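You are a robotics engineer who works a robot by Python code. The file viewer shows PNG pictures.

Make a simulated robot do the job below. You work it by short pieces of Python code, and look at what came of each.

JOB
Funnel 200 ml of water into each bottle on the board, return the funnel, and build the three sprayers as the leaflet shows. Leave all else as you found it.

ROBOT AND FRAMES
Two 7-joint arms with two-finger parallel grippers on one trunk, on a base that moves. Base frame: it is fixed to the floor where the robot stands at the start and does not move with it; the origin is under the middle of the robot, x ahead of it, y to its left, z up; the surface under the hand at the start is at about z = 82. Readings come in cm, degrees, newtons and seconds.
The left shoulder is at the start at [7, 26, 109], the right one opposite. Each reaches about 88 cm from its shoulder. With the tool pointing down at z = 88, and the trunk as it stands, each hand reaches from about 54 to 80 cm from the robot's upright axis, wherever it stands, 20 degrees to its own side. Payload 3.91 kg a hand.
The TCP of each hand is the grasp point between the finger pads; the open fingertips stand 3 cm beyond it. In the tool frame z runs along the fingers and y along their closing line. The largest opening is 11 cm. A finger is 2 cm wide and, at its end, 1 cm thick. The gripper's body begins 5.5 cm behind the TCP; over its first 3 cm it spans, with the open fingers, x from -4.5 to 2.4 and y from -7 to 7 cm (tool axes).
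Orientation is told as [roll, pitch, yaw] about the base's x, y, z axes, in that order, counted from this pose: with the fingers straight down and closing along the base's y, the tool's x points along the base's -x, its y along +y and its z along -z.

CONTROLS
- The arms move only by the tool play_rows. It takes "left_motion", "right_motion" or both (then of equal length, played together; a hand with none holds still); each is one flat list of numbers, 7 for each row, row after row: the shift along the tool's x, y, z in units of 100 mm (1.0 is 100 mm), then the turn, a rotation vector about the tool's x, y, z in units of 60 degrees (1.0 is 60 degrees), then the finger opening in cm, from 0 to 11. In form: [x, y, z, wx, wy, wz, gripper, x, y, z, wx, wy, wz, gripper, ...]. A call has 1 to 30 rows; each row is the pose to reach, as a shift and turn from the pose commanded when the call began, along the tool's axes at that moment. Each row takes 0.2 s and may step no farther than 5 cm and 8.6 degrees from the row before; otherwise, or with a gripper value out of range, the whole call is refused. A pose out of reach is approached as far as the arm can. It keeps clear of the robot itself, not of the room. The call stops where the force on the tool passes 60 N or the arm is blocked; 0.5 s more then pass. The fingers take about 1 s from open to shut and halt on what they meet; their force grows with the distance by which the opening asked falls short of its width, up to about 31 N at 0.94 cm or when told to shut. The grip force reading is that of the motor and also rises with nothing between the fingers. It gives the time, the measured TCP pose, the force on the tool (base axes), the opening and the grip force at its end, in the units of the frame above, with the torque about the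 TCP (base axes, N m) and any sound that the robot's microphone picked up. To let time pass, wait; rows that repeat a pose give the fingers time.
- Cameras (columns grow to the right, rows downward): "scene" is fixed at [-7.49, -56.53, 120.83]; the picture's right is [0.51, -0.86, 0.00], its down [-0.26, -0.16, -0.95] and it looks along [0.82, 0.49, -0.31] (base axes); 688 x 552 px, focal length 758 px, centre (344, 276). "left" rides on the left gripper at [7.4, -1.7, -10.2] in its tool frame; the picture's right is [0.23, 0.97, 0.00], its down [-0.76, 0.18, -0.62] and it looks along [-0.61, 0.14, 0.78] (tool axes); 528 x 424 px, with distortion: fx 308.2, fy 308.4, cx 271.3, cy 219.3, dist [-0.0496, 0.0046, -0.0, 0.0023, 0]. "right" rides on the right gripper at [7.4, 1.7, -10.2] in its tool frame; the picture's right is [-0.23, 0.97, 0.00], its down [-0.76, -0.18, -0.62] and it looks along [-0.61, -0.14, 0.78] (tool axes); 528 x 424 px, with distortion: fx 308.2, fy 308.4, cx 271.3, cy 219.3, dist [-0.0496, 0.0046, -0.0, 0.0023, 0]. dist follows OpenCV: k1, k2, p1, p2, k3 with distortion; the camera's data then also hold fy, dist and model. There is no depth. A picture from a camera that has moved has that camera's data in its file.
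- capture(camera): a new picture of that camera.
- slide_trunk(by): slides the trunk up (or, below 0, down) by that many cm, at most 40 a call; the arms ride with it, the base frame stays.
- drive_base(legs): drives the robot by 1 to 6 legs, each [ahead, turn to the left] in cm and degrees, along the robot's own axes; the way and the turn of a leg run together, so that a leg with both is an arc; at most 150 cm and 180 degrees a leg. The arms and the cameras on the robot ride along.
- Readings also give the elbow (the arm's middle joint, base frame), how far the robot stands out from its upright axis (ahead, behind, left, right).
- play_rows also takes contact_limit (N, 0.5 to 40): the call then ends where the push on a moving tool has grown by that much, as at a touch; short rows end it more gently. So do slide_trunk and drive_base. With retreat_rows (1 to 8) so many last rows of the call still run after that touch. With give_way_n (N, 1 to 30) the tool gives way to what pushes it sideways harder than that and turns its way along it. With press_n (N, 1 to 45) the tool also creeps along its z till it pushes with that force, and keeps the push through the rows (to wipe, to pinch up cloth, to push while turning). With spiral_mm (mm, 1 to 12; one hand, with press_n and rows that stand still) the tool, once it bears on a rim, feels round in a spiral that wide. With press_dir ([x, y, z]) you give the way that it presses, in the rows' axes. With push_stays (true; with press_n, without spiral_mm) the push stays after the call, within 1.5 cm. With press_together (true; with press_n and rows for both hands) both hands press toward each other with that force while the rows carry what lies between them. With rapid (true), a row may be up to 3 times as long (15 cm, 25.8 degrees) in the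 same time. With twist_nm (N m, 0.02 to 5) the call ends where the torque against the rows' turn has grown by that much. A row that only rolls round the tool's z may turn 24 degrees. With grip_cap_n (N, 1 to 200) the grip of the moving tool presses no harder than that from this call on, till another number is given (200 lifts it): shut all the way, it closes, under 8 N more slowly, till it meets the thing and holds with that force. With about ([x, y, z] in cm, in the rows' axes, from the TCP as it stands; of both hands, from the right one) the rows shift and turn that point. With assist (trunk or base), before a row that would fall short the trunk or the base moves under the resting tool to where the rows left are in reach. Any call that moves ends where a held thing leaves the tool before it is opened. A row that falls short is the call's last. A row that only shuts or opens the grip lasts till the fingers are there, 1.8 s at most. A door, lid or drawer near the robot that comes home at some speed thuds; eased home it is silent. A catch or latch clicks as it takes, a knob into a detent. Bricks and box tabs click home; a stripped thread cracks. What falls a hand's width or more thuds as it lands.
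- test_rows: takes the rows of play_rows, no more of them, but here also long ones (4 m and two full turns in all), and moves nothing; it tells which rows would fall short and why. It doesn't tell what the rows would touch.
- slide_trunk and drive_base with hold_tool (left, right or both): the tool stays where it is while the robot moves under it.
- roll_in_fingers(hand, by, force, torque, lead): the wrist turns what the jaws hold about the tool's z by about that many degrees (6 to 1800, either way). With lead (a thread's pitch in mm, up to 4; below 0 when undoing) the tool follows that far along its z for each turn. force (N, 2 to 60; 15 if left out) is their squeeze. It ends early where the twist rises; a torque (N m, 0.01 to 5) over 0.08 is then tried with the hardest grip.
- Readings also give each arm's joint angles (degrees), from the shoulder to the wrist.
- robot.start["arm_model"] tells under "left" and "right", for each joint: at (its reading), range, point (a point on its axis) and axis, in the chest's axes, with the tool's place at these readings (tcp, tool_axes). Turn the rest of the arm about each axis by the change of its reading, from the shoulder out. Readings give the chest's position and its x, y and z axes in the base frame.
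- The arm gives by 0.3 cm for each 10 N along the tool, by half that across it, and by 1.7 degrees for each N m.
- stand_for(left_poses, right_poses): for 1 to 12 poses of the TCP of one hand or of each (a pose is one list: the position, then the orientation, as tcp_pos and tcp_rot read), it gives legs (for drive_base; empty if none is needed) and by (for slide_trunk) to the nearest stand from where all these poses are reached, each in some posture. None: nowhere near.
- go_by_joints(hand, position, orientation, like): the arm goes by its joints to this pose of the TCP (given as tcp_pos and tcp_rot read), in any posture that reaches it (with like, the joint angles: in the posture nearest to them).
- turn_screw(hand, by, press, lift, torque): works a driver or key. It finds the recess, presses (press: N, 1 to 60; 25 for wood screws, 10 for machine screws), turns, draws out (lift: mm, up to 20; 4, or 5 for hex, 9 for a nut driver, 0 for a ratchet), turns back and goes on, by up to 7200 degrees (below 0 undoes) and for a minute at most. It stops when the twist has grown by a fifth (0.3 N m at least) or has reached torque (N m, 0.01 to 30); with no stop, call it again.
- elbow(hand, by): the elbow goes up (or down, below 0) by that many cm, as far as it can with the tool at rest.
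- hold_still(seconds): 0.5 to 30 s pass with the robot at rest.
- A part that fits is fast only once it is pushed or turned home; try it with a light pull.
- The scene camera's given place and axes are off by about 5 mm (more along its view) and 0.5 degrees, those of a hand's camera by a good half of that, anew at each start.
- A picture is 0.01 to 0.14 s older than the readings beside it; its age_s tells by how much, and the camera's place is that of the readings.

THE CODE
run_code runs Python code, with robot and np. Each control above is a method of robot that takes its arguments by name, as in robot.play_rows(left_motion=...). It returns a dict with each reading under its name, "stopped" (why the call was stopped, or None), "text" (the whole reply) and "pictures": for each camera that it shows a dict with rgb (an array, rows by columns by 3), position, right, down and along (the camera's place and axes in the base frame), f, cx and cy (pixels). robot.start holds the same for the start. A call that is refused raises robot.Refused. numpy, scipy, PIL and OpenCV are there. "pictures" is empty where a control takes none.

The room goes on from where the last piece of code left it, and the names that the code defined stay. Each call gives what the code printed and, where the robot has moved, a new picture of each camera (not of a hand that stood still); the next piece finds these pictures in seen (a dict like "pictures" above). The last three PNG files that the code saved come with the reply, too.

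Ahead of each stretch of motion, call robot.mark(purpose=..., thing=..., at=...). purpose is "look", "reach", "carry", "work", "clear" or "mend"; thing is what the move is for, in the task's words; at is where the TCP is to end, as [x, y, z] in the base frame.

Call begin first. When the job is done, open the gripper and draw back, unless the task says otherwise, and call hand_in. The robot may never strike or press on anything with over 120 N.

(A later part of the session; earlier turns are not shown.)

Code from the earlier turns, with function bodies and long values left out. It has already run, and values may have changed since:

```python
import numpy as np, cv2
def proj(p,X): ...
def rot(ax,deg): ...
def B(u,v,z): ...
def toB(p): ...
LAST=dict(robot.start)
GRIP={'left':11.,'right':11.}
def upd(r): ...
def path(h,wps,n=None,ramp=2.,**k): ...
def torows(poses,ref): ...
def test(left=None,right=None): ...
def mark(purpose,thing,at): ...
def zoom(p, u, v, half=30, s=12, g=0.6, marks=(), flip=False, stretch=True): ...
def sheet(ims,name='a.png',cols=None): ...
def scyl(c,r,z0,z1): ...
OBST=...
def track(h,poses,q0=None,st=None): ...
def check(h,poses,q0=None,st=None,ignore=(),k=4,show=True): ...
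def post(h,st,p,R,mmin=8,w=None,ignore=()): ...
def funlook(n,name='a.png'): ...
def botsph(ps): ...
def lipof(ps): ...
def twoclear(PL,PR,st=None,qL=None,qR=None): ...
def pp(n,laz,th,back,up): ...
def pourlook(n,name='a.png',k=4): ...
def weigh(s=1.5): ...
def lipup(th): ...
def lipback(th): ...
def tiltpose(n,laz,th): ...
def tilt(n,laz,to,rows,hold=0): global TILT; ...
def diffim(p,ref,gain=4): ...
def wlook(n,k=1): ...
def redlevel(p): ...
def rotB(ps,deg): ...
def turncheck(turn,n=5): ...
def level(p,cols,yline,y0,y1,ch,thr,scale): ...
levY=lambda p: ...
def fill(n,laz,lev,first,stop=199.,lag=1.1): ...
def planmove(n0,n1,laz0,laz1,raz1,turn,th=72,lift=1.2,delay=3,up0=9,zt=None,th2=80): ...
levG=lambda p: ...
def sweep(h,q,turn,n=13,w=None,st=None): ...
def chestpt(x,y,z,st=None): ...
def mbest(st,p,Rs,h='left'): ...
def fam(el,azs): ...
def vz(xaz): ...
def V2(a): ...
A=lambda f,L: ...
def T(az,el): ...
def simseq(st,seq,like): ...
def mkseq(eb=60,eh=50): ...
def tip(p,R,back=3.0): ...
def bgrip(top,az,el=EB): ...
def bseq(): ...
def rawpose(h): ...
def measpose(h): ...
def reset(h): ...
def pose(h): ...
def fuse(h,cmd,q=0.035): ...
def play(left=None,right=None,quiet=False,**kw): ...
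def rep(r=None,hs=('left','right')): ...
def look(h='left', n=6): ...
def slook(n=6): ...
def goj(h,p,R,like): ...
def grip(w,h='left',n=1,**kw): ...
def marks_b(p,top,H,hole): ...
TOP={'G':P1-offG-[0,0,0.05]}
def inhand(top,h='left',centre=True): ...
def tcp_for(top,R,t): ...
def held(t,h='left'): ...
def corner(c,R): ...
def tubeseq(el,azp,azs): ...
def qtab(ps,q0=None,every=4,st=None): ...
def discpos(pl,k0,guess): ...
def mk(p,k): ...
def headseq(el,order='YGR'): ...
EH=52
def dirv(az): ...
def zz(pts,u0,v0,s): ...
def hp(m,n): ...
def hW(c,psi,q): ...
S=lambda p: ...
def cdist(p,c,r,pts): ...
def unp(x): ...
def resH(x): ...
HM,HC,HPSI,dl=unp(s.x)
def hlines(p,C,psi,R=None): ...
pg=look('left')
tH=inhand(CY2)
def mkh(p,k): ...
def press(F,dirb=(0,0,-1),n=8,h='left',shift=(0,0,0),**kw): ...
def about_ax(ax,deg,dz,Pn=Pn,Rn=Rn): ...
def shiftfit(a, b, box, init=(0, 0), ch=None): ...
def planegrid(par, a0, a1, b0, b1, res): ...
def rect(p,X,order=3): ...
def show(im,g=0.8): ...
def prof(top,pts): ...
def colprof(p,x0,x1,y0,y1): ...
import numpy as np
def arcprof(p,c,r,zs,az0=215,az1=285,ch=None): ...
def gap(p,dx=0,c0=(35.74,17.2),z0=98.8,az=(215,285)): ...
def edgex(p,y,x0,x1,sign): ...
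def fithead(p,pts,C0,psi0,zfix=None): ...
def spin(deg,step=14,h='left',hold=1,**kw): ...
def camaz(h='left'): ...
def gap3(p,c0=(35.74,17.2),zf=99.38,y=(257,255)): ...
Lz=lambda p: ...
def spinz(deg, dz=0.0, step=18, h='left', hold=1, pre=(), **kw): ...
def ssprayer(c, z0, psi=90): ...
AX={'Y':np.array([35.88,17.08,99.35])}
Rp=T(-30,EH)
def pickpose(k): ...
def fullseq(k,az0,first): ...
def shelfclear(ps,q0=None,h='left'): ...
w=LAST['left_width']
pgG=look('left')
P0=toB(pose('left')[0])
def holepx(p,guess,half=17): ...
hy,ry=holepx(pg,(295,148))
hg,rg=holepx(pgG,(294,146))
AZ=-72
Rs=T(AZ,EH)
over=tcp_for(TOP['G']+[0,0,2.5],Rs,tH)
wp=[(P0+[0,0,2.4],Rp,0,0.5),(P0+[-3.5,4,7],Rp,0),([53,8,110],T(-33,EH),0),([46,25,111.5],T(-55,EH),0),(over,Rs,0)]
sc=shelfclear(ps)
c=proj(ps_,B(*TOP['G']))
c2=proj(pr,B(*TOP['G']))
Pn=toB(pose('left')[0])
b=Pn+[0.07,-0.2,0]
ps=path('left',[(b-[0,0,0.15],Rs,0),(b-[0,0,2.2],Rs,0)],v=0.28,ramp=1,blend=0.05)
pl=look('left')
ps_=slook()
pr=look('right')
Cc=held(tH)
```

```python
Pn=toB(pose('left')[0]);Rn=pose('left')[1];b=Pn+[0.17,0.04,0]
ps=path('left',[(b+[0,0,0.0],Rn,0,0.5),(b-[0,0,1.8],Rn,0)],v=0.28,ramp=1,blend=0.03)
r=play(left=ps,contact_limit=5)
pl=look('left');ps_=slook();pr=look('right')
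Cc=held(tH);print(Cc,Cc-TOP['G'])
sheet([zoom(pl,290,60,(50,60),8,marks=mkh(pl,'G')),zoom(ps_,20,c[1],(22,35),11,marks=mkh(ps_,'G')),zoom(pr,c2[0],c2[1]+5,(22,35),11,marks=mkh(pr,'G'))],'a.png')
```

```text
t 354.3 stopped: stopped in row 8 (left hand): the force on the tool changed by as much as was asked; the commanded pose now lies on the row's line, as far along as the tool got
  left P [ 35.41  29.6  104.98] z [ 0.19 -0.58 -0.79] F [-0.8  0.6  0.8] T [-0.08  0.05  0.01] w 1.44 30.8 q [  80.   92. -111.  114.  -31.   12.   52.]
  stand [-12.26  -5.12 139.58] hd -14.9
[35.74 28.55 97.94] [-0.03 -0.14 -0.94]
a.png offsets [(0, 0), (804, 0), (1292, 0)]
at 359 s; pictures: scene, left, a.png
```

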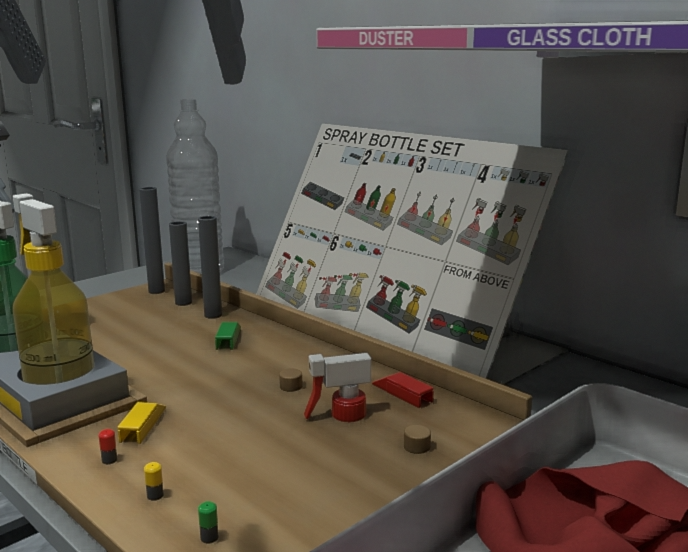

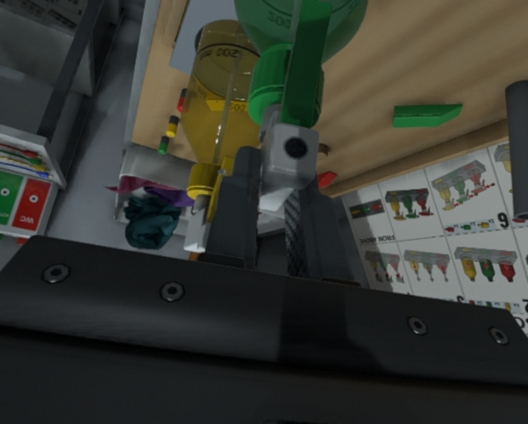

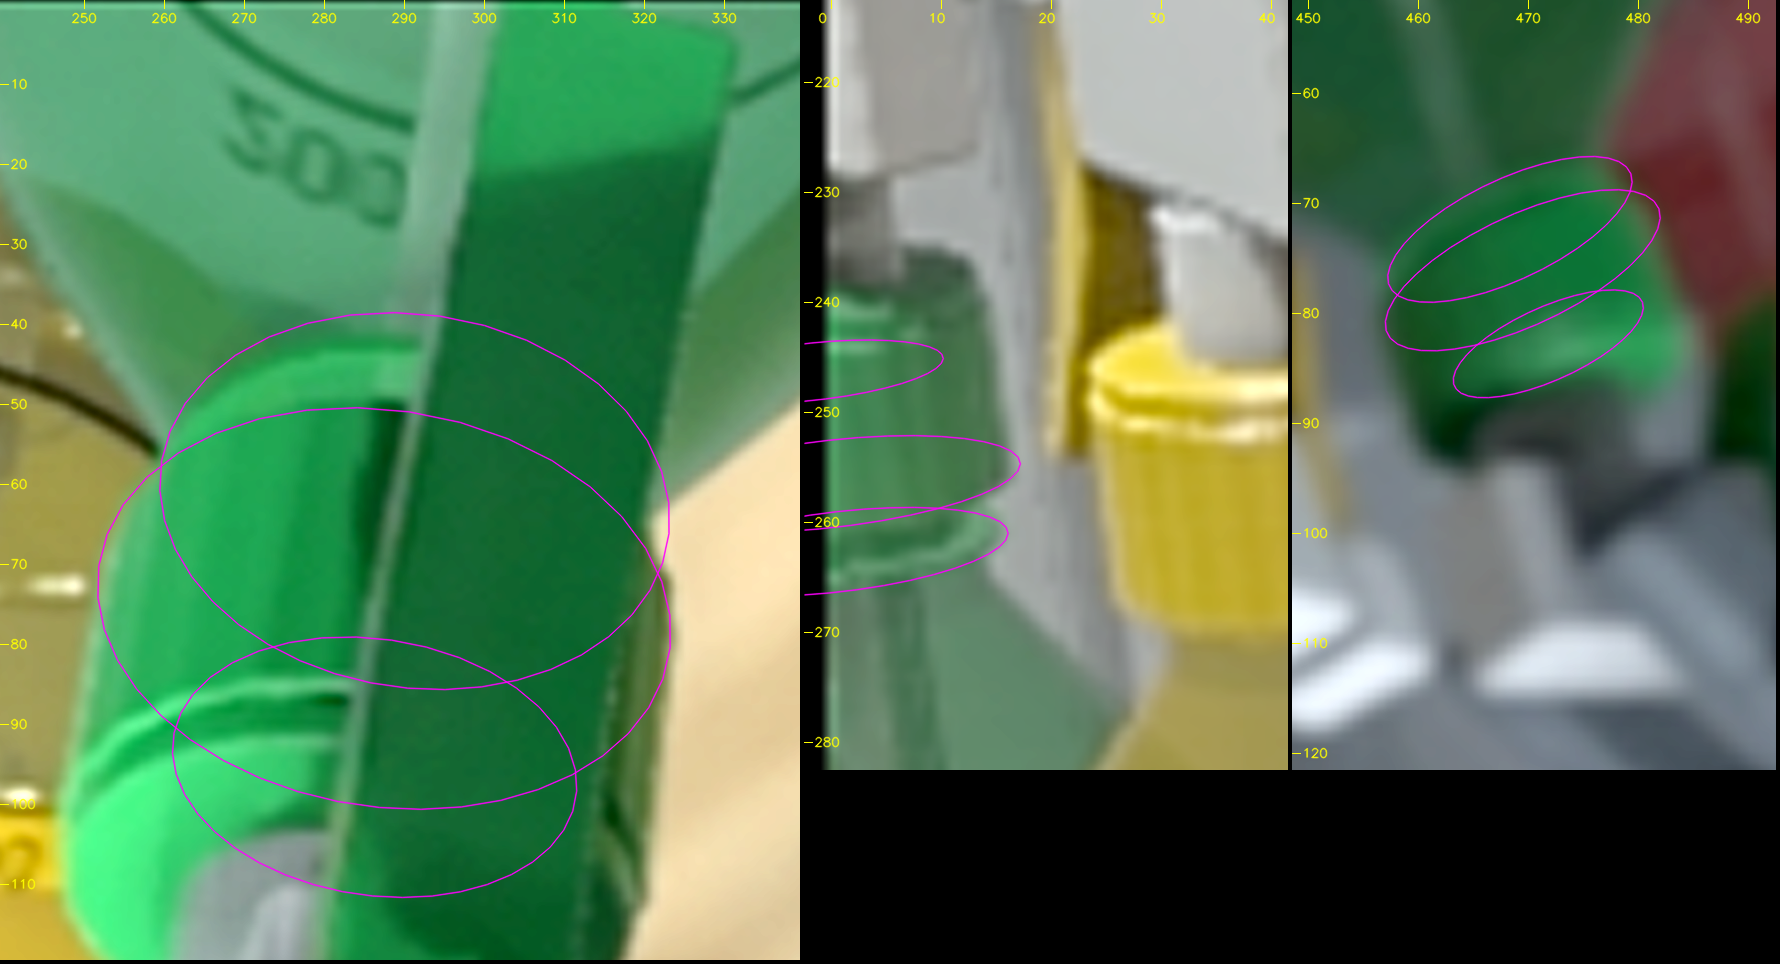

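```python
def tiltstroke(deg,F=16):
    p,R=pose('left');axp=p+R@tH;rows=[(p,R,0.)]*2
    n=int(np.ceil(abs(deg)/7.))+1;w=np.minimum(1,np.minimum(np.arange(1,n+1),np.arange(n,0,-1))/2.);a=np.cumsum(w)/w.sum()*deg
    for d in a:
        Rz=rot([0,0,1],-d);rows.append((axp+Rz@(p-axp),Rz@R,0.))
    return rows,[float(x) for x in R.T@np.array([0,0,-1.])]
rows,pd=tiltstroke(100)
check('left',rows,k=6,ignore=('headG','nubG'));t=test(left=rows)
l0G=pl;s0G=ps_
if 'every row' in t['text']:
    mark('work','green head',toB(rows[-1][0]))
    r=play(left=rows,press_n=16,press_dir=pd,twist_nm=0.3)
pl=look('left');ps_=slook();Cc=held(tH);print(Cc,camaz())
sheet([zoom(pl,290,60,(50,60),7),zoom(s0G,25,290,(27,65),7),zoom(ps_,25,290,(27,65),7)],'a.png')
```

```text
check left 18 rows margin 10 jump 7 end q [  98.   48. -137.   83.  -74.   41.  -42.] elbow [ 34.  37. 141.] | finger/botG 3.3@17, finger/headY 4.4@11, body/headY 5.5@17, finger/botY 7.8@11, cam/nubR 8.2@5, body/nubR 9.4@11
test(18 rows): every row is in reach
t 365.5 stopped: None
  left P [ 36.87  28.83 104.94] z [-0.61 -0.09 -0.79] F [-1.4  1.9 13.2] T [0.01 0.14 0.06] w 1.44 30.7 q [  92.   50. -125.   79.  -84.   36.  -46.]
  stand [-12.4   -5.09 139.7 ] hd -14.9
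[35.76 28.66 97.89] 8.239381637280873
a.png offsets [(0, 0), (704, 0), (1086, 0)]
at 368 s; pictures: scene, left, a.png
```

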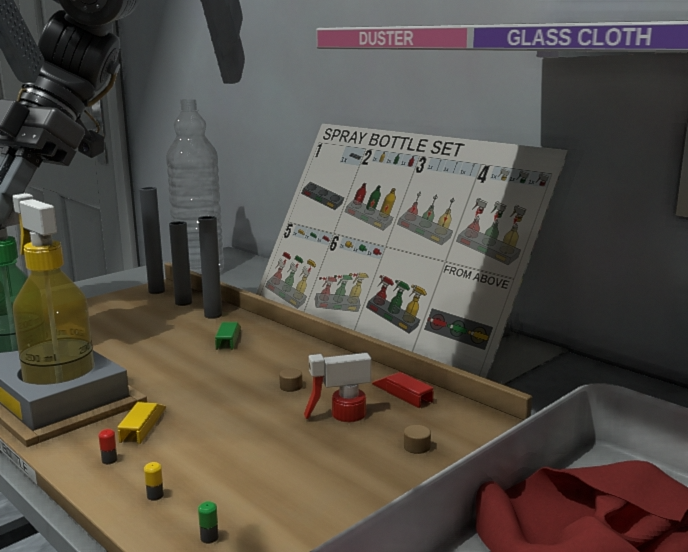

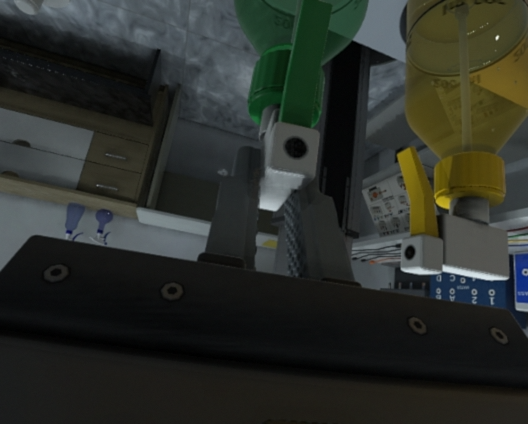

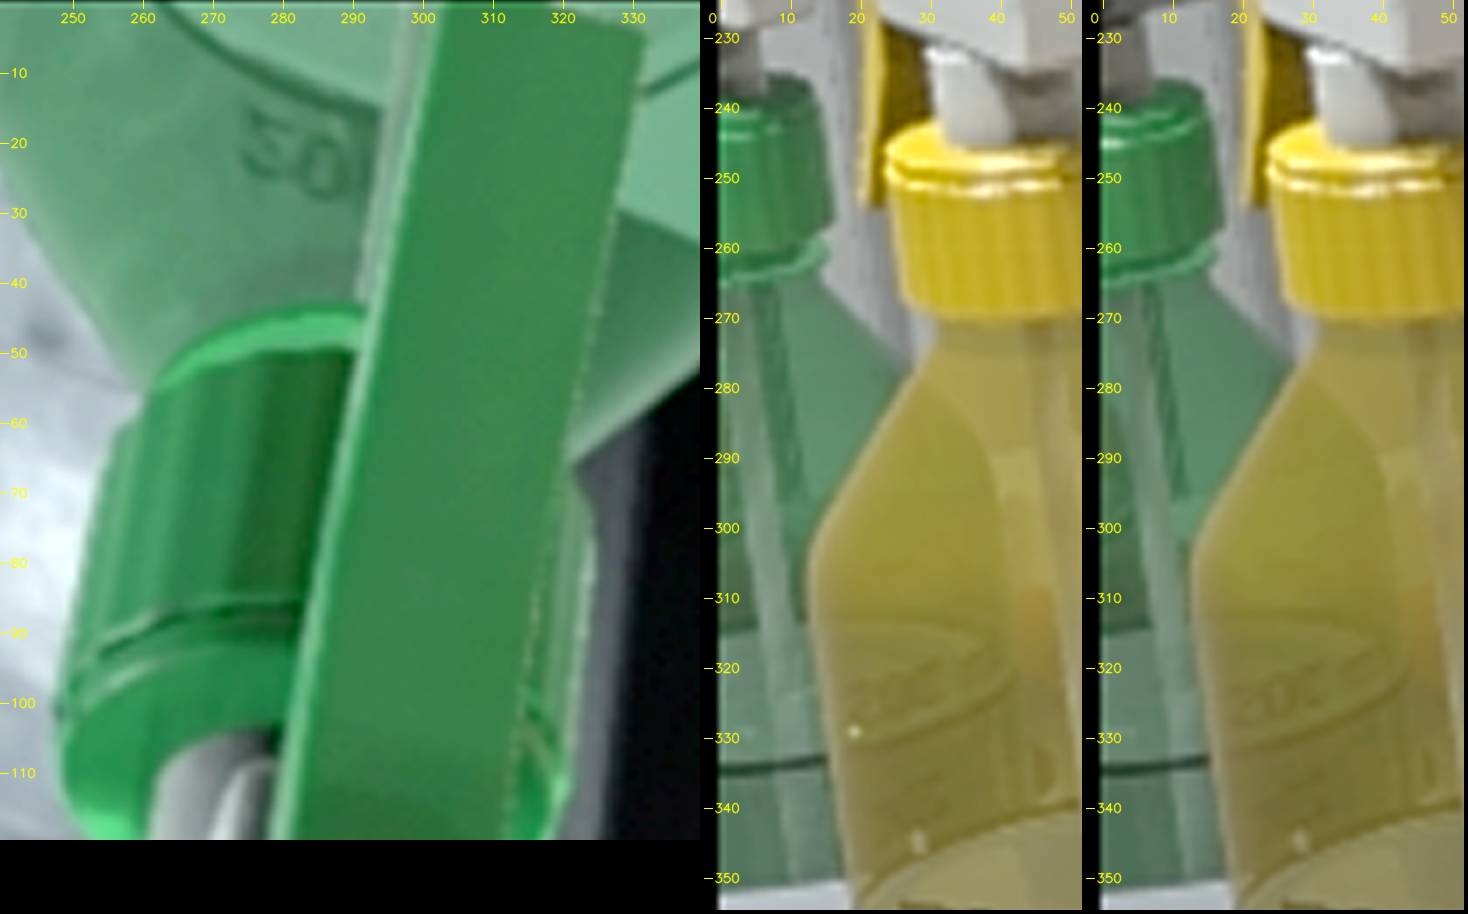

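```python
def regrip(k,psi,axuv,zc):
    Pe=toB(pose('left')[0]);Re=pose('left')[1]
    r=play(left=[(B(*(Pe+[0,0,0.3])),Re,0.),(B(*(Pe+[0,0,0.55])),Re,0.),(B(*(Pe+[0,0,0.55])),Re,4.5)],quiet=True);reset('left');rep(hs=('left',))
    Pe=toB(pose('left')[0]);Re=pose('left')[1];u,v=axuv
    ps=path('left',[(Pe+[0.3,0,2.6],Re,4.5),([u,v,zc+11.0],vz(psi+60),4.5),([u,v,zc+11.0],vz(psi+150),4.5),([u,v,zc+10.6],vz(psi+180),4.5),([u,v,zc+7.5],vz(psi+180),4.0)],w=8,v=2,blend=0.5)
    check('left',ps,k=5,ignore=('head'+k,'nub'+k));t=test(left=ps)
    if 'every row' in t['text']: play(left=ps)
    return ps
mark('reach','green head',[35.8,28.65,104.9])
psiG=camaz()
ps=regrip('G',psiG,(35.8,28.66),97.75)
pl=look('left');ps_=slook()
print([l for l in LAST['text'].split('\n') if 'allow' in l and 'left' in l])
sheet([zoom(pl,270,180,(70,90),6,marks=hlines(pl,[35.8,28.66,97.75],psiG))],'a.png')
```

```text
left P [ 36.95  28.71 104.88] z [-0.61 -0.09 -0.79] F [-0.2 -0.5 -0.5] T [-0.01  0.02 -0.01] w 4.51 0.0 q [  96.   50. -131.   82.  -80.   39.  -44.]
  stand [-12.26  -5.14 139.05] hd -14.9
 check left 29 rows margin 8 jump 10 end q [ 108.   68. -132.  121.  -65.   -7.  162.] elbow [ 26.  47. 142.] | finger/headY 3.2@28, finger/botG 3.6@28, body/headY 4.8@28, finger/botY 6.8@0, finger/botR 8.6@28
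test(29 rows): every row is in reach
  meas-cmd [ 0.05 -0.18 -0.03]
t 377.7 stopped: None
  left P [ 35.83  28.56 105.23] z [ 0.  0. -1.] F [-0.8 -0.6 -0.1] T [-0.04  0.01 -0.02] w 4.0 0.1 q [ 102.   70. -123.  121.  -69.   -8.  162.]
  stand [-12.24  -5.08 138.87] hd -14.9
["left joints allow a turn about the tool's z of: [330.0, -10.0]"]
at 381 s; pictures: scene, left, a.png
```

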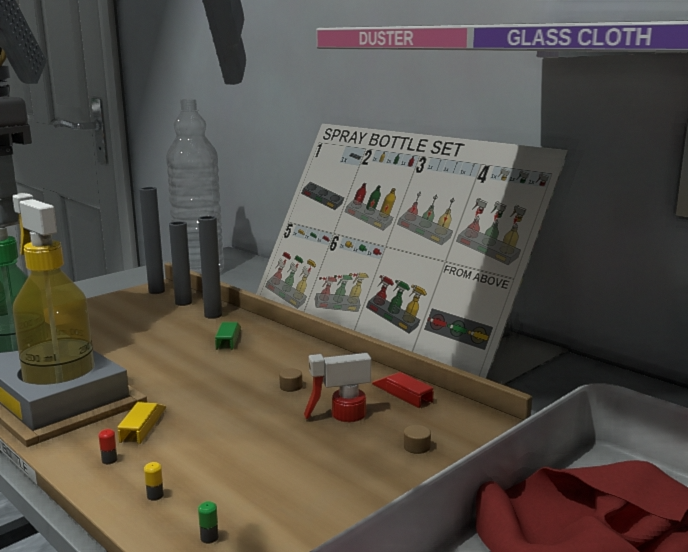

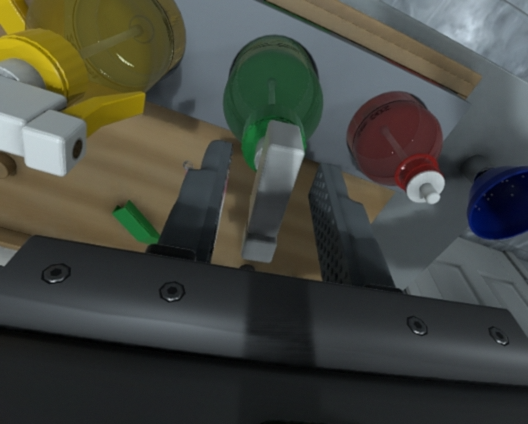

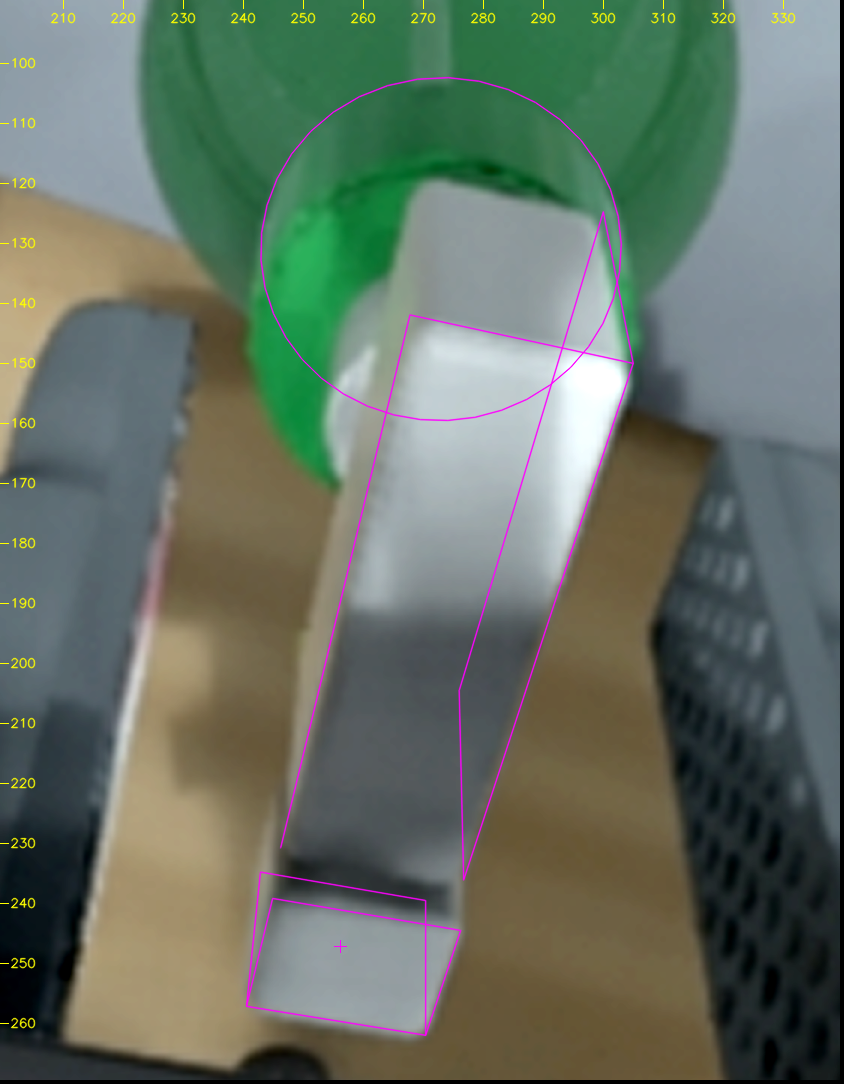

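```python
RV=vz(psiG+180);g=np.array([35.83,28.63,104.8])
r=play(left=[(B(*(g+[0,0,0.1])),RV,2.8),(B(*g),RV,0.)],quiet=True);print(LAST['left_width'],LAST['left_contact_force'])
lA=look('left');sA_=slook()
mark('work','green head',g-[0,0,0.3])
if 1.2<LAST['left_width']<1.6:
    r=spin(324,step=16,press_n=22,twist_nm=0.25,hold=0)
pl=look('left');ps_=slook();pr=look('right')
sheet([zoom(lA,275,95,(55,65),6),zoom(pl,275,95,(55,65),6),zoom(ps_,25,290,(27,65),7)],'a.png')
```

```text
1.39 [0.3, -0.7, 1.8]
t 392.0 stopped: None
  left P [ 35.72  28.5  104.6 ] z [ 0. -0. -1.] F [ 1.7 -0.5 22.7] T [0.06 0.15 0.05] w 1.39 30.5 q [  95.   71. -114.  120.  -72.   -8. -163.]
  stand [-12.46  -5.35 138.81] hd -14.9
  cam az -135.9 ["left joints allow a turn about the tool's z of: [0.0, -330.0]"]
a.png offsets [(0, 0), (664, 0), (1328, 0)]
at 396 s; pictures: scene, left, a.png
```

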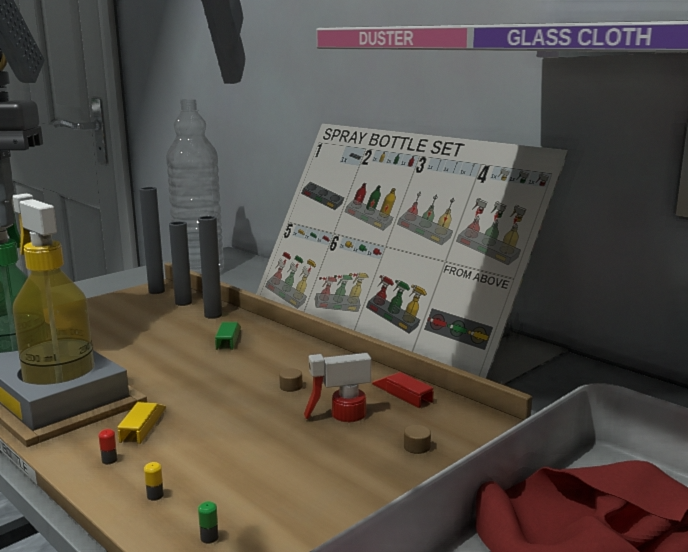

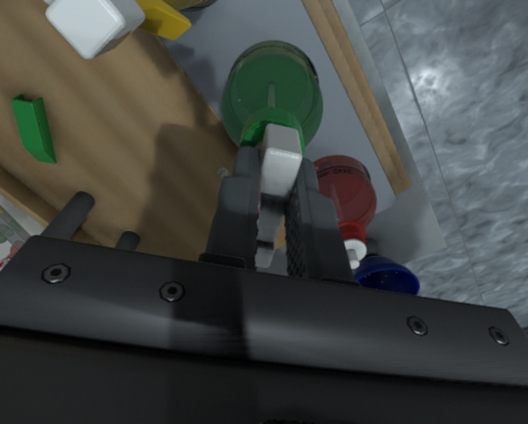

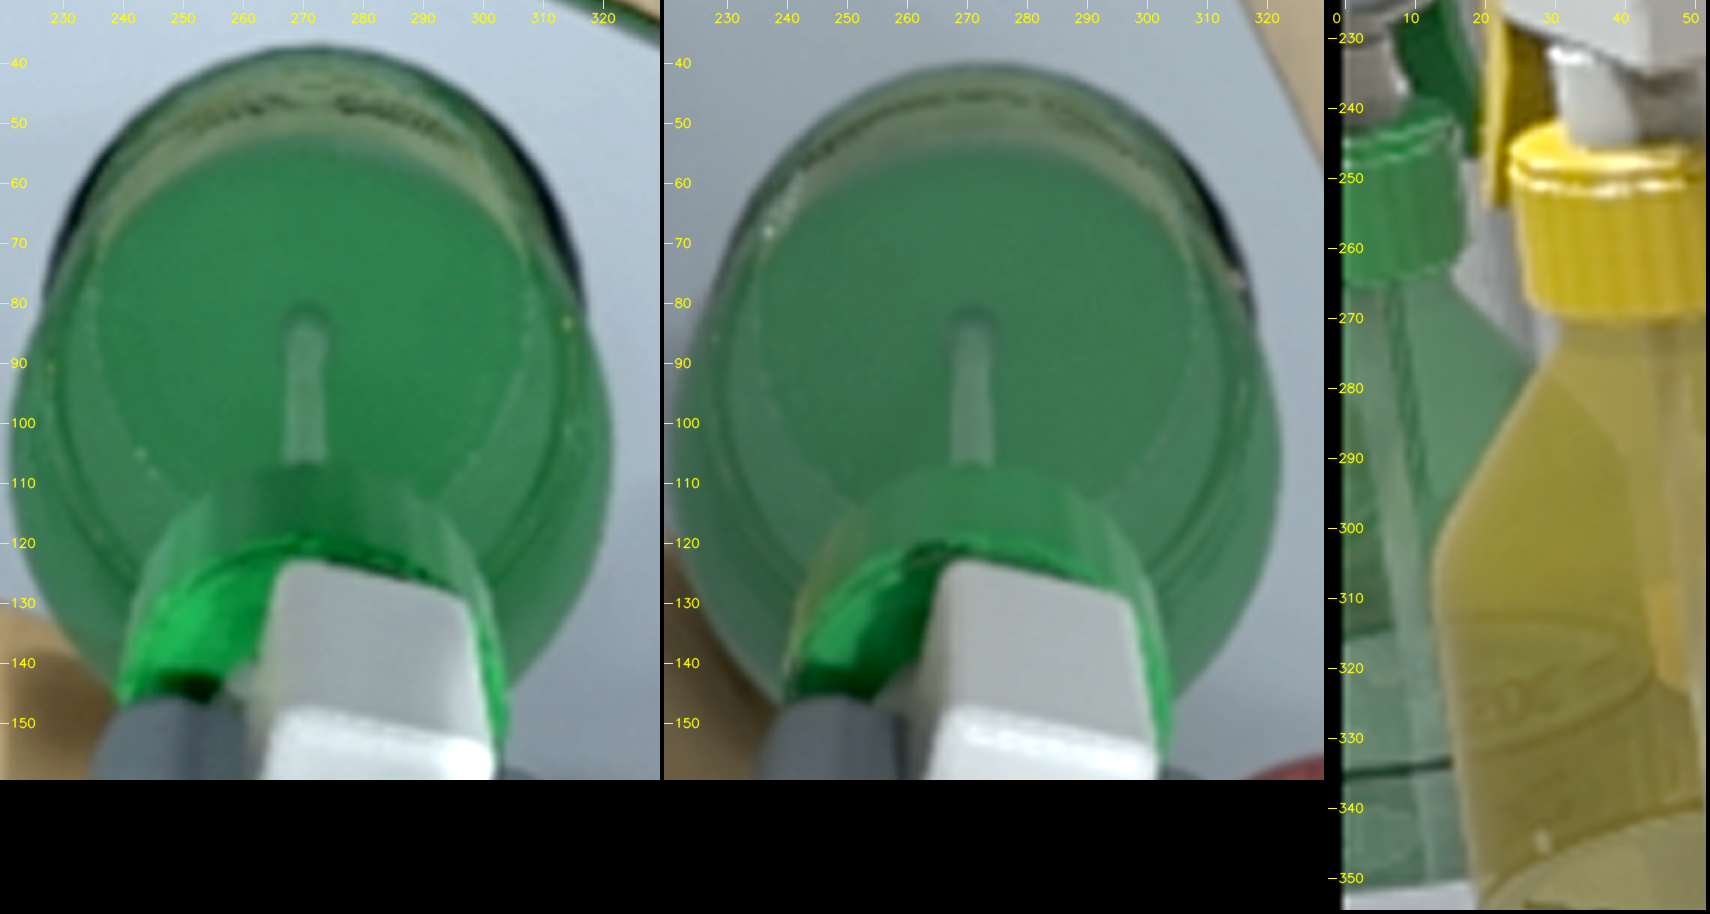

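```python
r=spinz(-(62-camaz()),dz=1.3,pre=(0.4,0.8,1),step=18,hold=1)
lB=look('left');sB_=slook()
print(LAST['left_contact_force'])
def finish(total,F=42):
    n=int(np.ceil(total/12.))+1;w=np.minimum(1,np.minimum(np.arange(1,n+1)/2.,np.arange(n,0,-1)/4.));a=np.cumsum(w)/w.sum()*total
    rows=[0,0,0.04,0,0,0,0.]*4
    for x in list(a)+[total]: rows+=[0,0,0.04,0,0,float(x)/60,0.]
    r=robot.play_rows(left_motion=rows,press_n=F,twist_nm=0.7);upd(r);reset('left');rep(r,('left',));print('cam az',camaz());return r
r=finish(camaz()+90.5)
pl=look('left');ps_=slook();pr=look('right')
sheet([zoom(sB_,25,290,(27,65),7),zoom(ps_,25,290,(27,65),7),zoom(pl,275,95,(55,65),6)],'a.png')
```

```text
t 402.5 stopped: None
  left P [ 35.74  28.51 105.01] z [ 0. -0. -1.] F [-0.1  0.1 -0.9] T [0.02 0.04 0.02] w 1.39 31.5 q [  93.   71. -111.  121.  -74.   -8.   35.]
  stand [-12.31  -5.13 138.86] hd -14.9
  cam az 62.2 None
[-0.1, 0.1, -0.9]
t 410.3 stopped: None
  left P [ 35.94  28.39 104.46] z [ 0.01 -0.01 -1.  ] F [ 3.   2.  41.4] T [-0.13  0.23  0.27] w 1.4 30.7 q [  89.   71. -108.  119.  -73.   -9. -119.]
  stand [-12.55  -5.4  138.95] hd -14.9
cam az -90.34429420679909
a.png offsets [(0, 0), (382, 0), (764, 0)]
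at 414 s; pictures: scene, left, a.png
```

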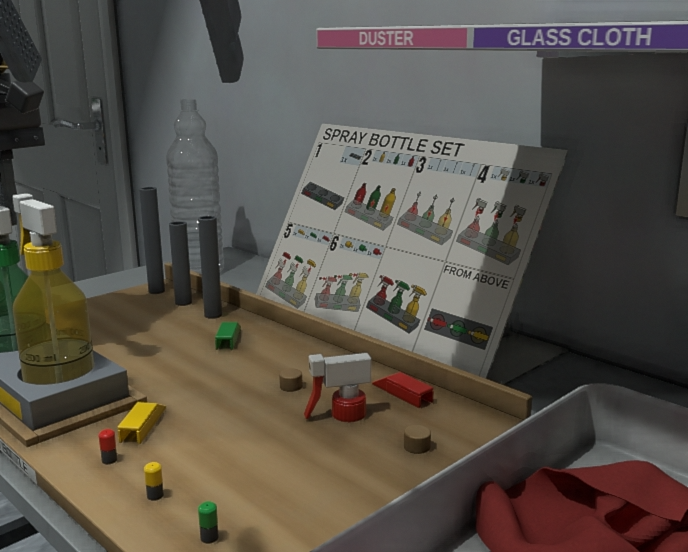

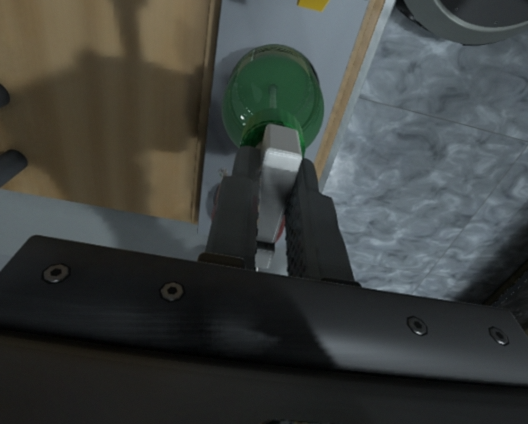

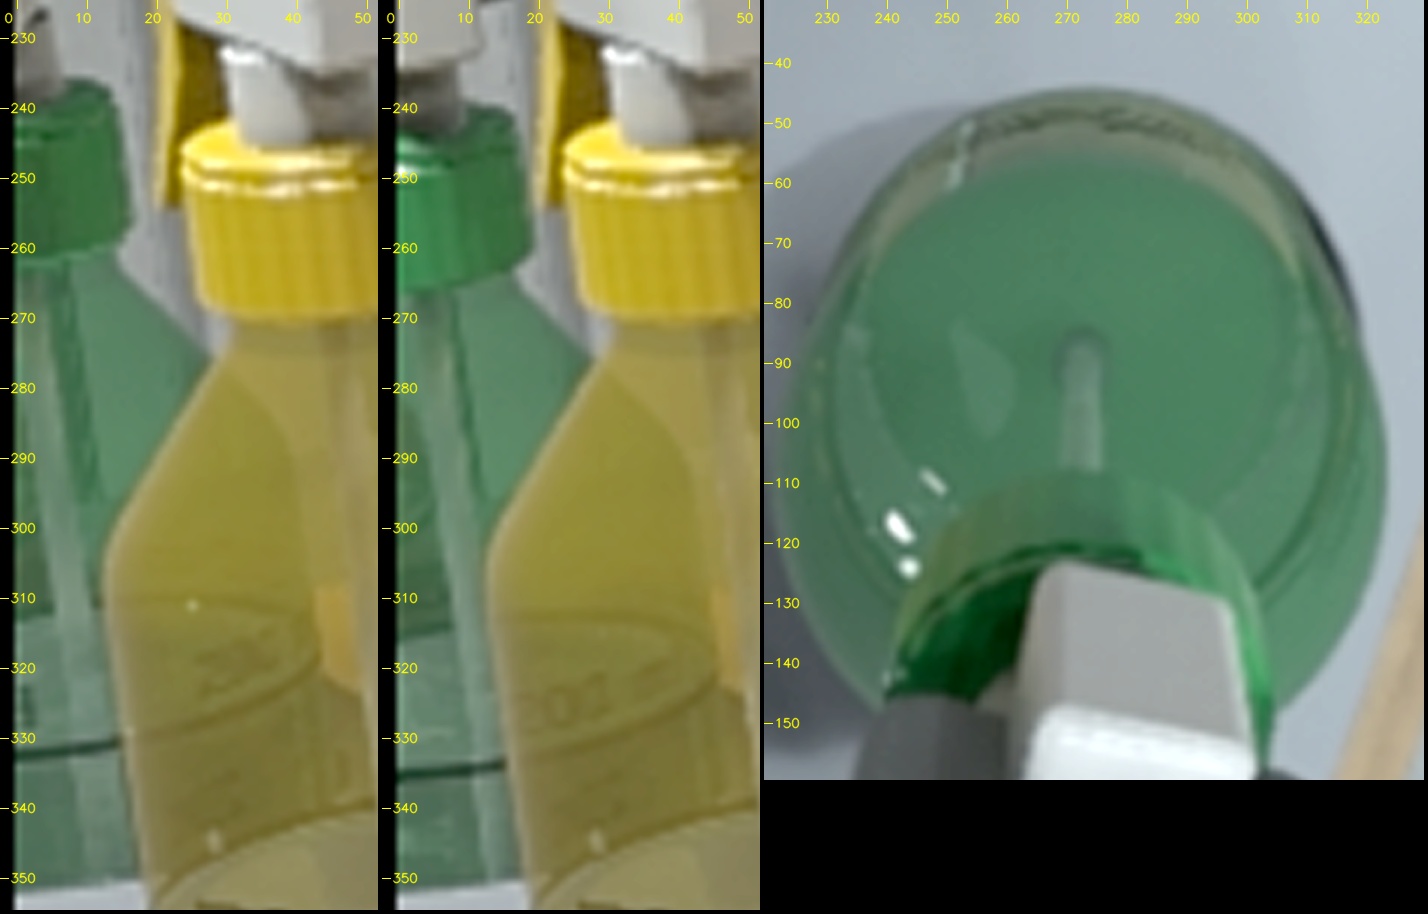

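```python
mark('clear','green head',[35.85,28.6,109])
r=robot.play_rows(left_motion=[0,0,-0.06,0,0,0,0., 0,0,-0.13,0,0,0,0., 0,0,-0.17,0,0,0,0., 0,0,-0.17,0,0,0,4.0]);upd(r);GRIP['left']=4.0;reset('left');rep(r,('left',))
plG2=look('left');sG=slook()
AX['G']=np.array([35.87,28.55,97.4]);OBST['headG']=ssprayer(AX['G'],97.4);OBST.pop('nubG',None);OBST['pegG']=scyl(HC['G'],1.3,83,85.5)
Pn=toB(pose('left')[0]);g=pickpose('R')-[0,0,0.1]
wp=[(Pn+[0,0,4.5],pose('left')[1],4.),([40,26,111.5],vz(-20),4.),([46,17,112],vz(70),4.),([50,5,107],T(-45,64),4.),(g+[0,0,4.5]-2.0*dirv(-30),Rp,4.),(g,Rp,3.6,0.5)]
ps=path('left',wp,v=3.4,w=8,ramp=2)
check('left',ps,k=9);sc=shelfclear(ps);print(sc);t=test(left=ps)
sheet([zoom(plG2,270,180,(70,90),6,marks=hlines(plG2,AX['G'],90))],'a.png')
```

```text
t 416.8 stopped: None
  left P [ 35.73  28.66 104.44] z [ 0. -0. -1.] F [ 0.4  0.5 -0.1] T [ 0.03 -0.    0.  ] w 4.0 0.1 q [  89.   71. -107.  120.  -74.   -9. -118.]
  stand [-12.25  -5.11 138.83] hd -14.9
 check left 39 rows margin 8 jump 9 end q [  69.   24. -111.   77.  -22.  -32.  114.] elbow [ 36.  22. 125.] | finger/headR 0.4@38, finger/headG 1.1@0, finger/headY 3.5@7, finger/botG 3.6@0, body/headR 4.0@38, finger/board 4.2@38, cam/headY 5.6@31, finger/table 5.8@38, finger/pegG 6.0@38
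(np.float64(7.3), 33)
test(39 rows): left hand would fall short: row 19, 20, 21, 22, 23, 24, 25, 26, 27, 28, 29, 30 (row 19: joint 3, 7 at its end (1 is at the shoulder); short by 0.8 cm and 104.0 degrees; another posture of the arm reaches the last pose; with assist the robot looks for a place from which the rows are in reach)
at 421 s; pictures: scene, right, left, a.png
```

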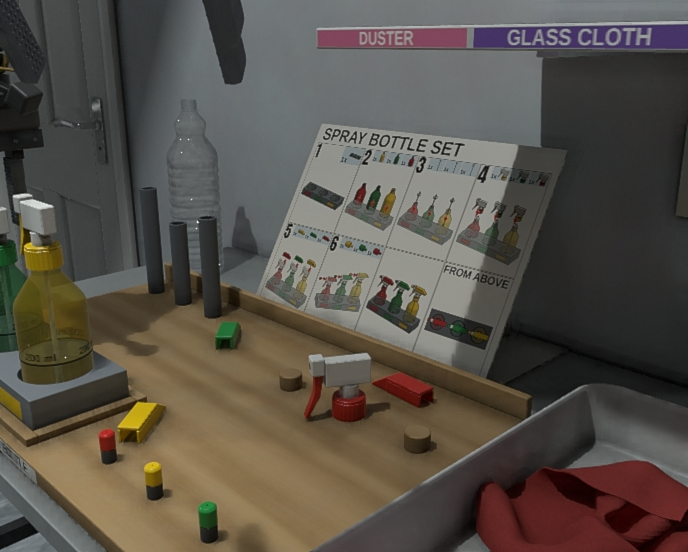

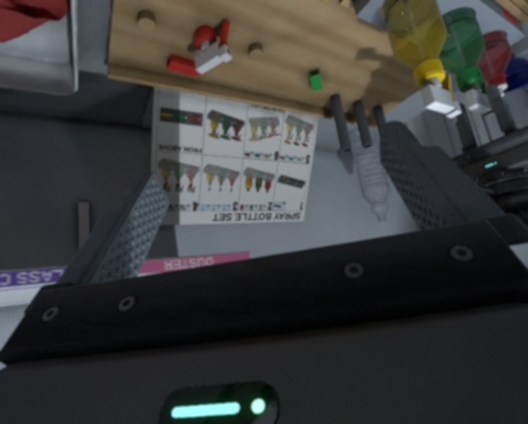

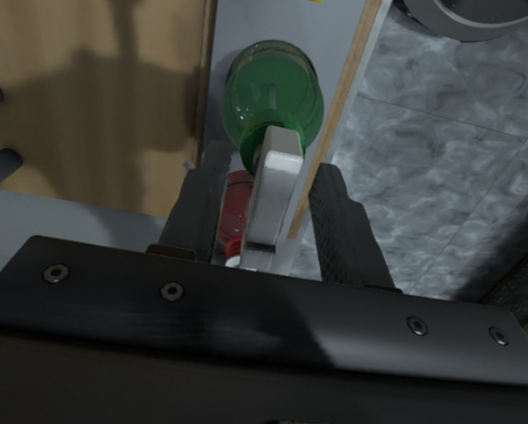

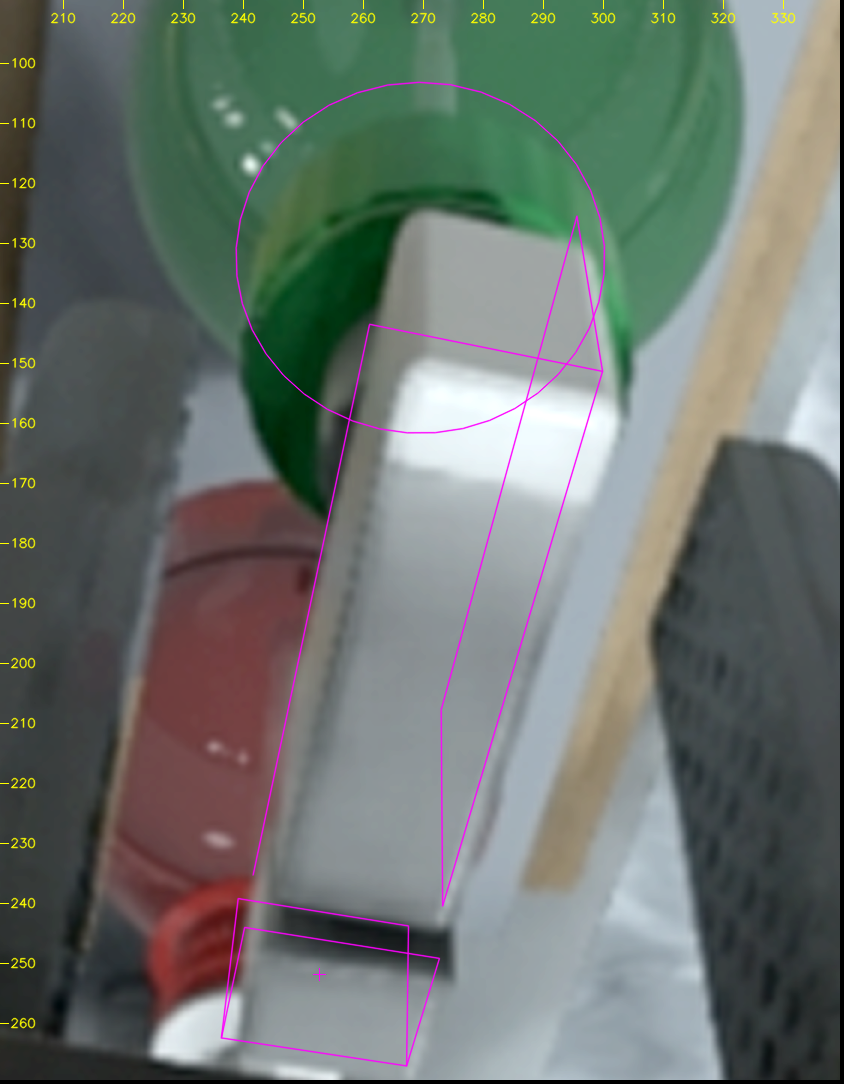

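```python
AX['G']=np.array([35.76,28.8,97.4]);OBST['headG']=ssprayer(AX['G'],97.4)
_torows=torows
def torows(poses,ref):
    a=np.array(_torows(poses,ref),float).reshape(-1,7);prev=np.zeros(3)
    for row in a:
        v=row[3:6];n=np.linalg.norm(v)
        if n>1e-6:
            alt=v*(n-6.0)/n
            if np.linalg.norm(alt-prev)<np.linalg.norm(v-prev): row[3:6]=alt
        prev=row[3:6].copy()
    return [float(x) for x in a.ravel()]
t=test(left=ps)
```

```text
test(39 rows): every row is in reach
at 424 s; pictures: scene
```

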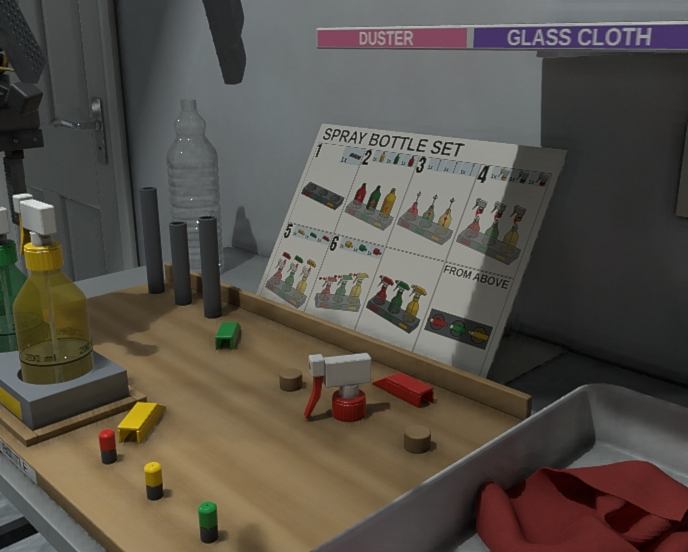

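```python
mark('reach','red head',g)
r=play(left=ps)
pl=look('left');ps_=slook()
hr,rr=holepx(pl,(293,143));print(hr,rr)
sheet([zoom(pl,280,125,(60,100),6,marks=hlines(pl,HC['R'],150)),zoom(ps_,335,385,(45,45),9,marks=hlines(ps_,HC['R'],150))],'a.png')
```

```text
meas-cmd [ 0.2  -0.12 -0.  ]
t 433.4 stopped: None
  left P [55.1  -5.88 90.91] z [ 0.53 -0.31 -0.79] F [-0.8 -0.4  0.2] T [ 0.02  0.01 -0.01] w 3.58 0.0 q [  66.   25. -106.   75.  -22.  -32.  110.]
  stand [-12.17  -5.11 139.2 ] hd -14.9
[292.45 151.85] 10.076748170547344
a.png offsets [(0, 0), (724, 0)]
at 436 s; pictures: scene, left, a.png
```

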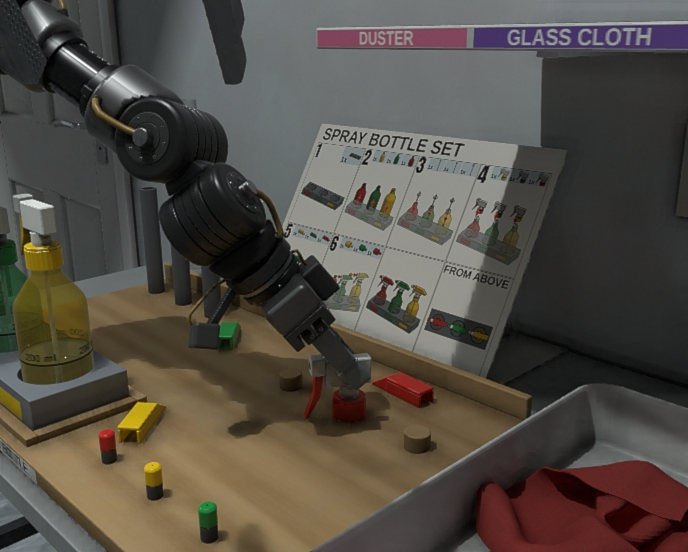

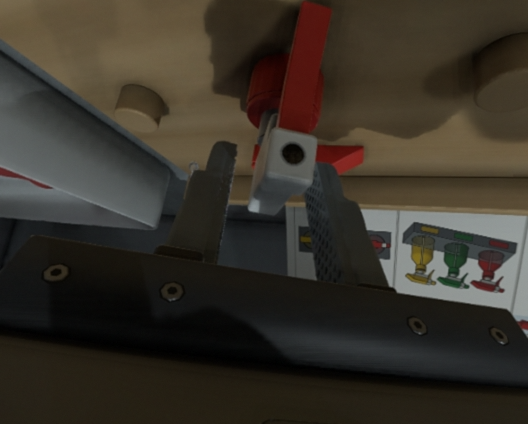

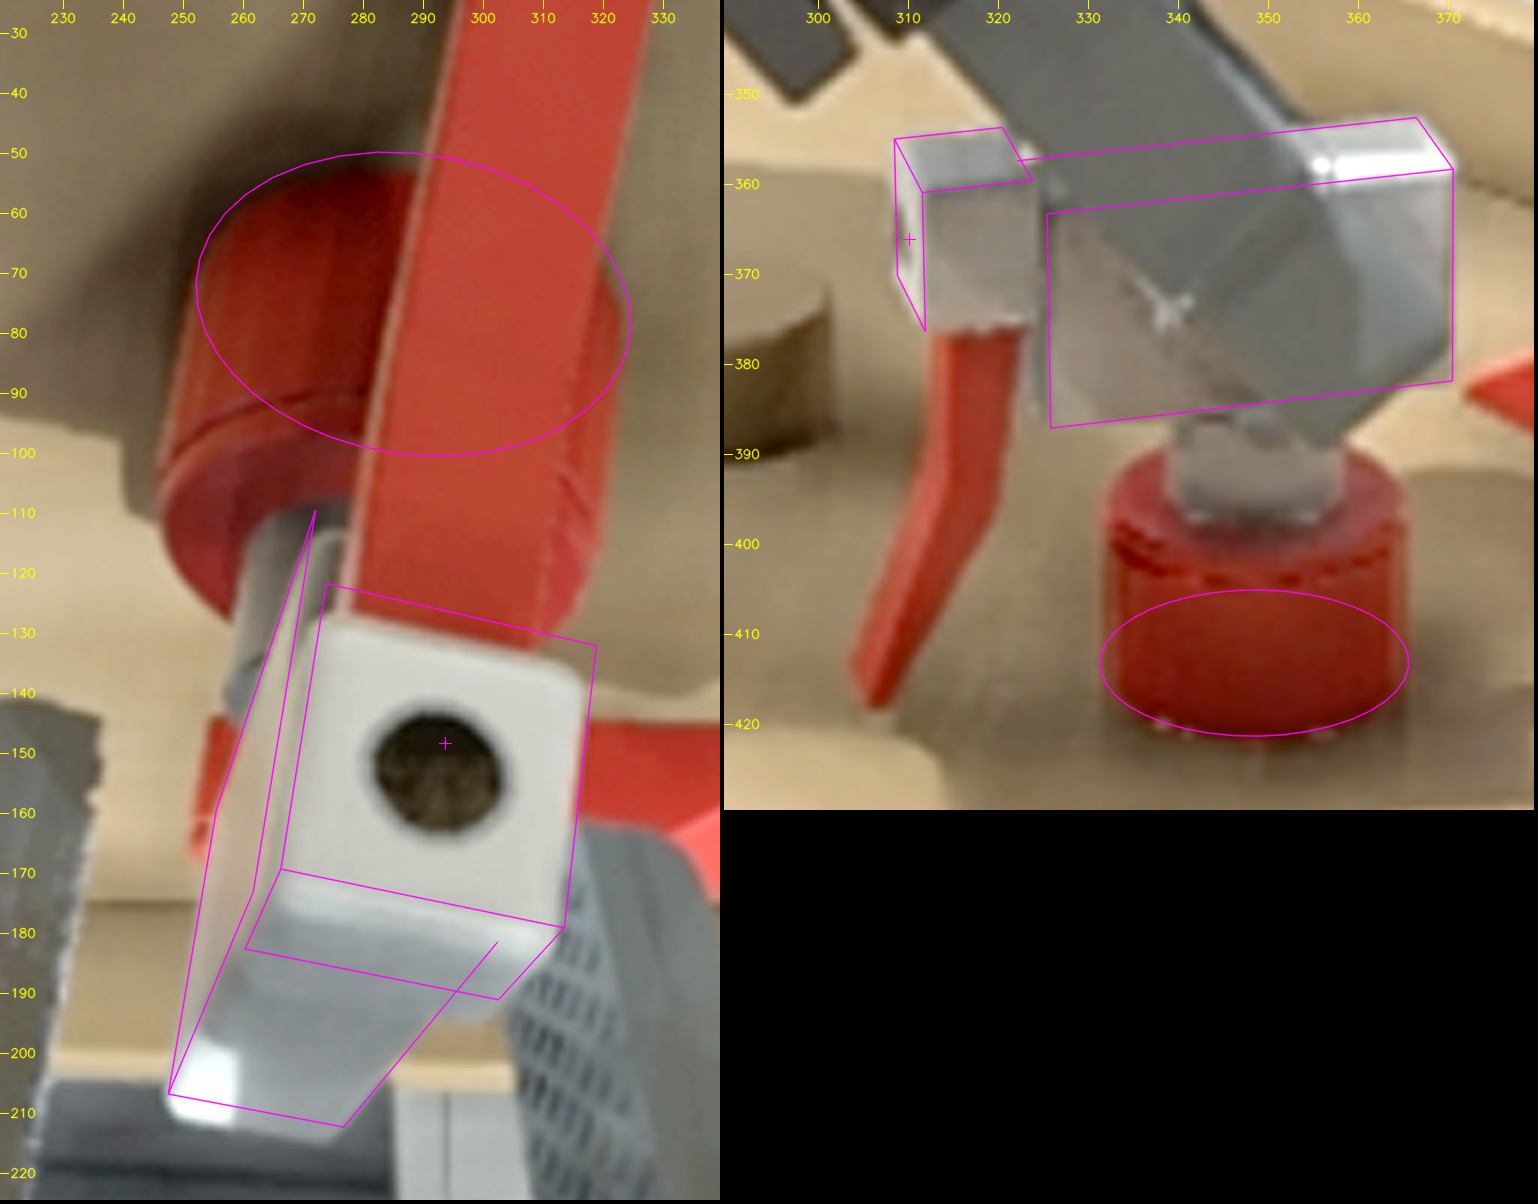

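```python
P0=toB(pose('left')[0])+[-0.02,-0.03,0.17]
r=play(left=[(B(*P0),Rp,2.8),(B(*P0),Rp,2.6),(B(*P0),Rp,0.)],quiet=True)
w=LAST['left_width'];print(w,LAST['left_contact_force'])
pgR=look('left');P0=toB(pose('left')[0])
hg,rg=holepx(pgR,(294,148));print(hg,rg)
tHR=tH+pose('left')[1].T@np.array([0,0,(hg[1]-147.7)/30.])
AZ=-66;Rs=T(AZ,EH)
over=tcp_for(TOP['R']+[0,0,2.6],Rs,tHR)
wp=[(P0+[0,0,2.4],Rp,0,0.5),(P0+[-1.5,3,8],Rp,0),([53.5,9,110],T(-33,EH),0),([47,32,111],T(-52,EH),0),(over,Rs,0),(over-[0,0,1.8],Rs,0,0.2)]
ps=path('left',wp,v=3.4,w=6.5,ramp=2.0,blend=4)
check('left',ps,k=9,ignore=('headR',));sc=shelfclear(ps);print(sc);t=test(left=ps)
sheet([zoom(pg,280,125,(60,100),5),zoom(pgR,280,125,(60,100),5)],'a.png')
```

```text
1.41 [-0.3, 0.3, 0.8]
[294.22 149.55] 10.630146264057032
 check left 24 rows margin 32 jump 6 end q [  83.  100. -113.  100.  -36.   26.   43.] elbow [  7.  56. 138.] | finger/nubR 3.2@23, finger/headG 4.1@19, finger/board 4.8@0, finger/botR 4.9@23, cam/headY 5.6@7, finger/table 6.4@0, fore/headY 6.6@0, w6/shelf 6.7@3, finger/pegG 7.0@0
(np.float64(6.7), 3)
test(24 rows): every row is in reach
a.png offsets [(0, 0), (604, 0)]
at 443 s; pictures: scene, left, a.png
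```

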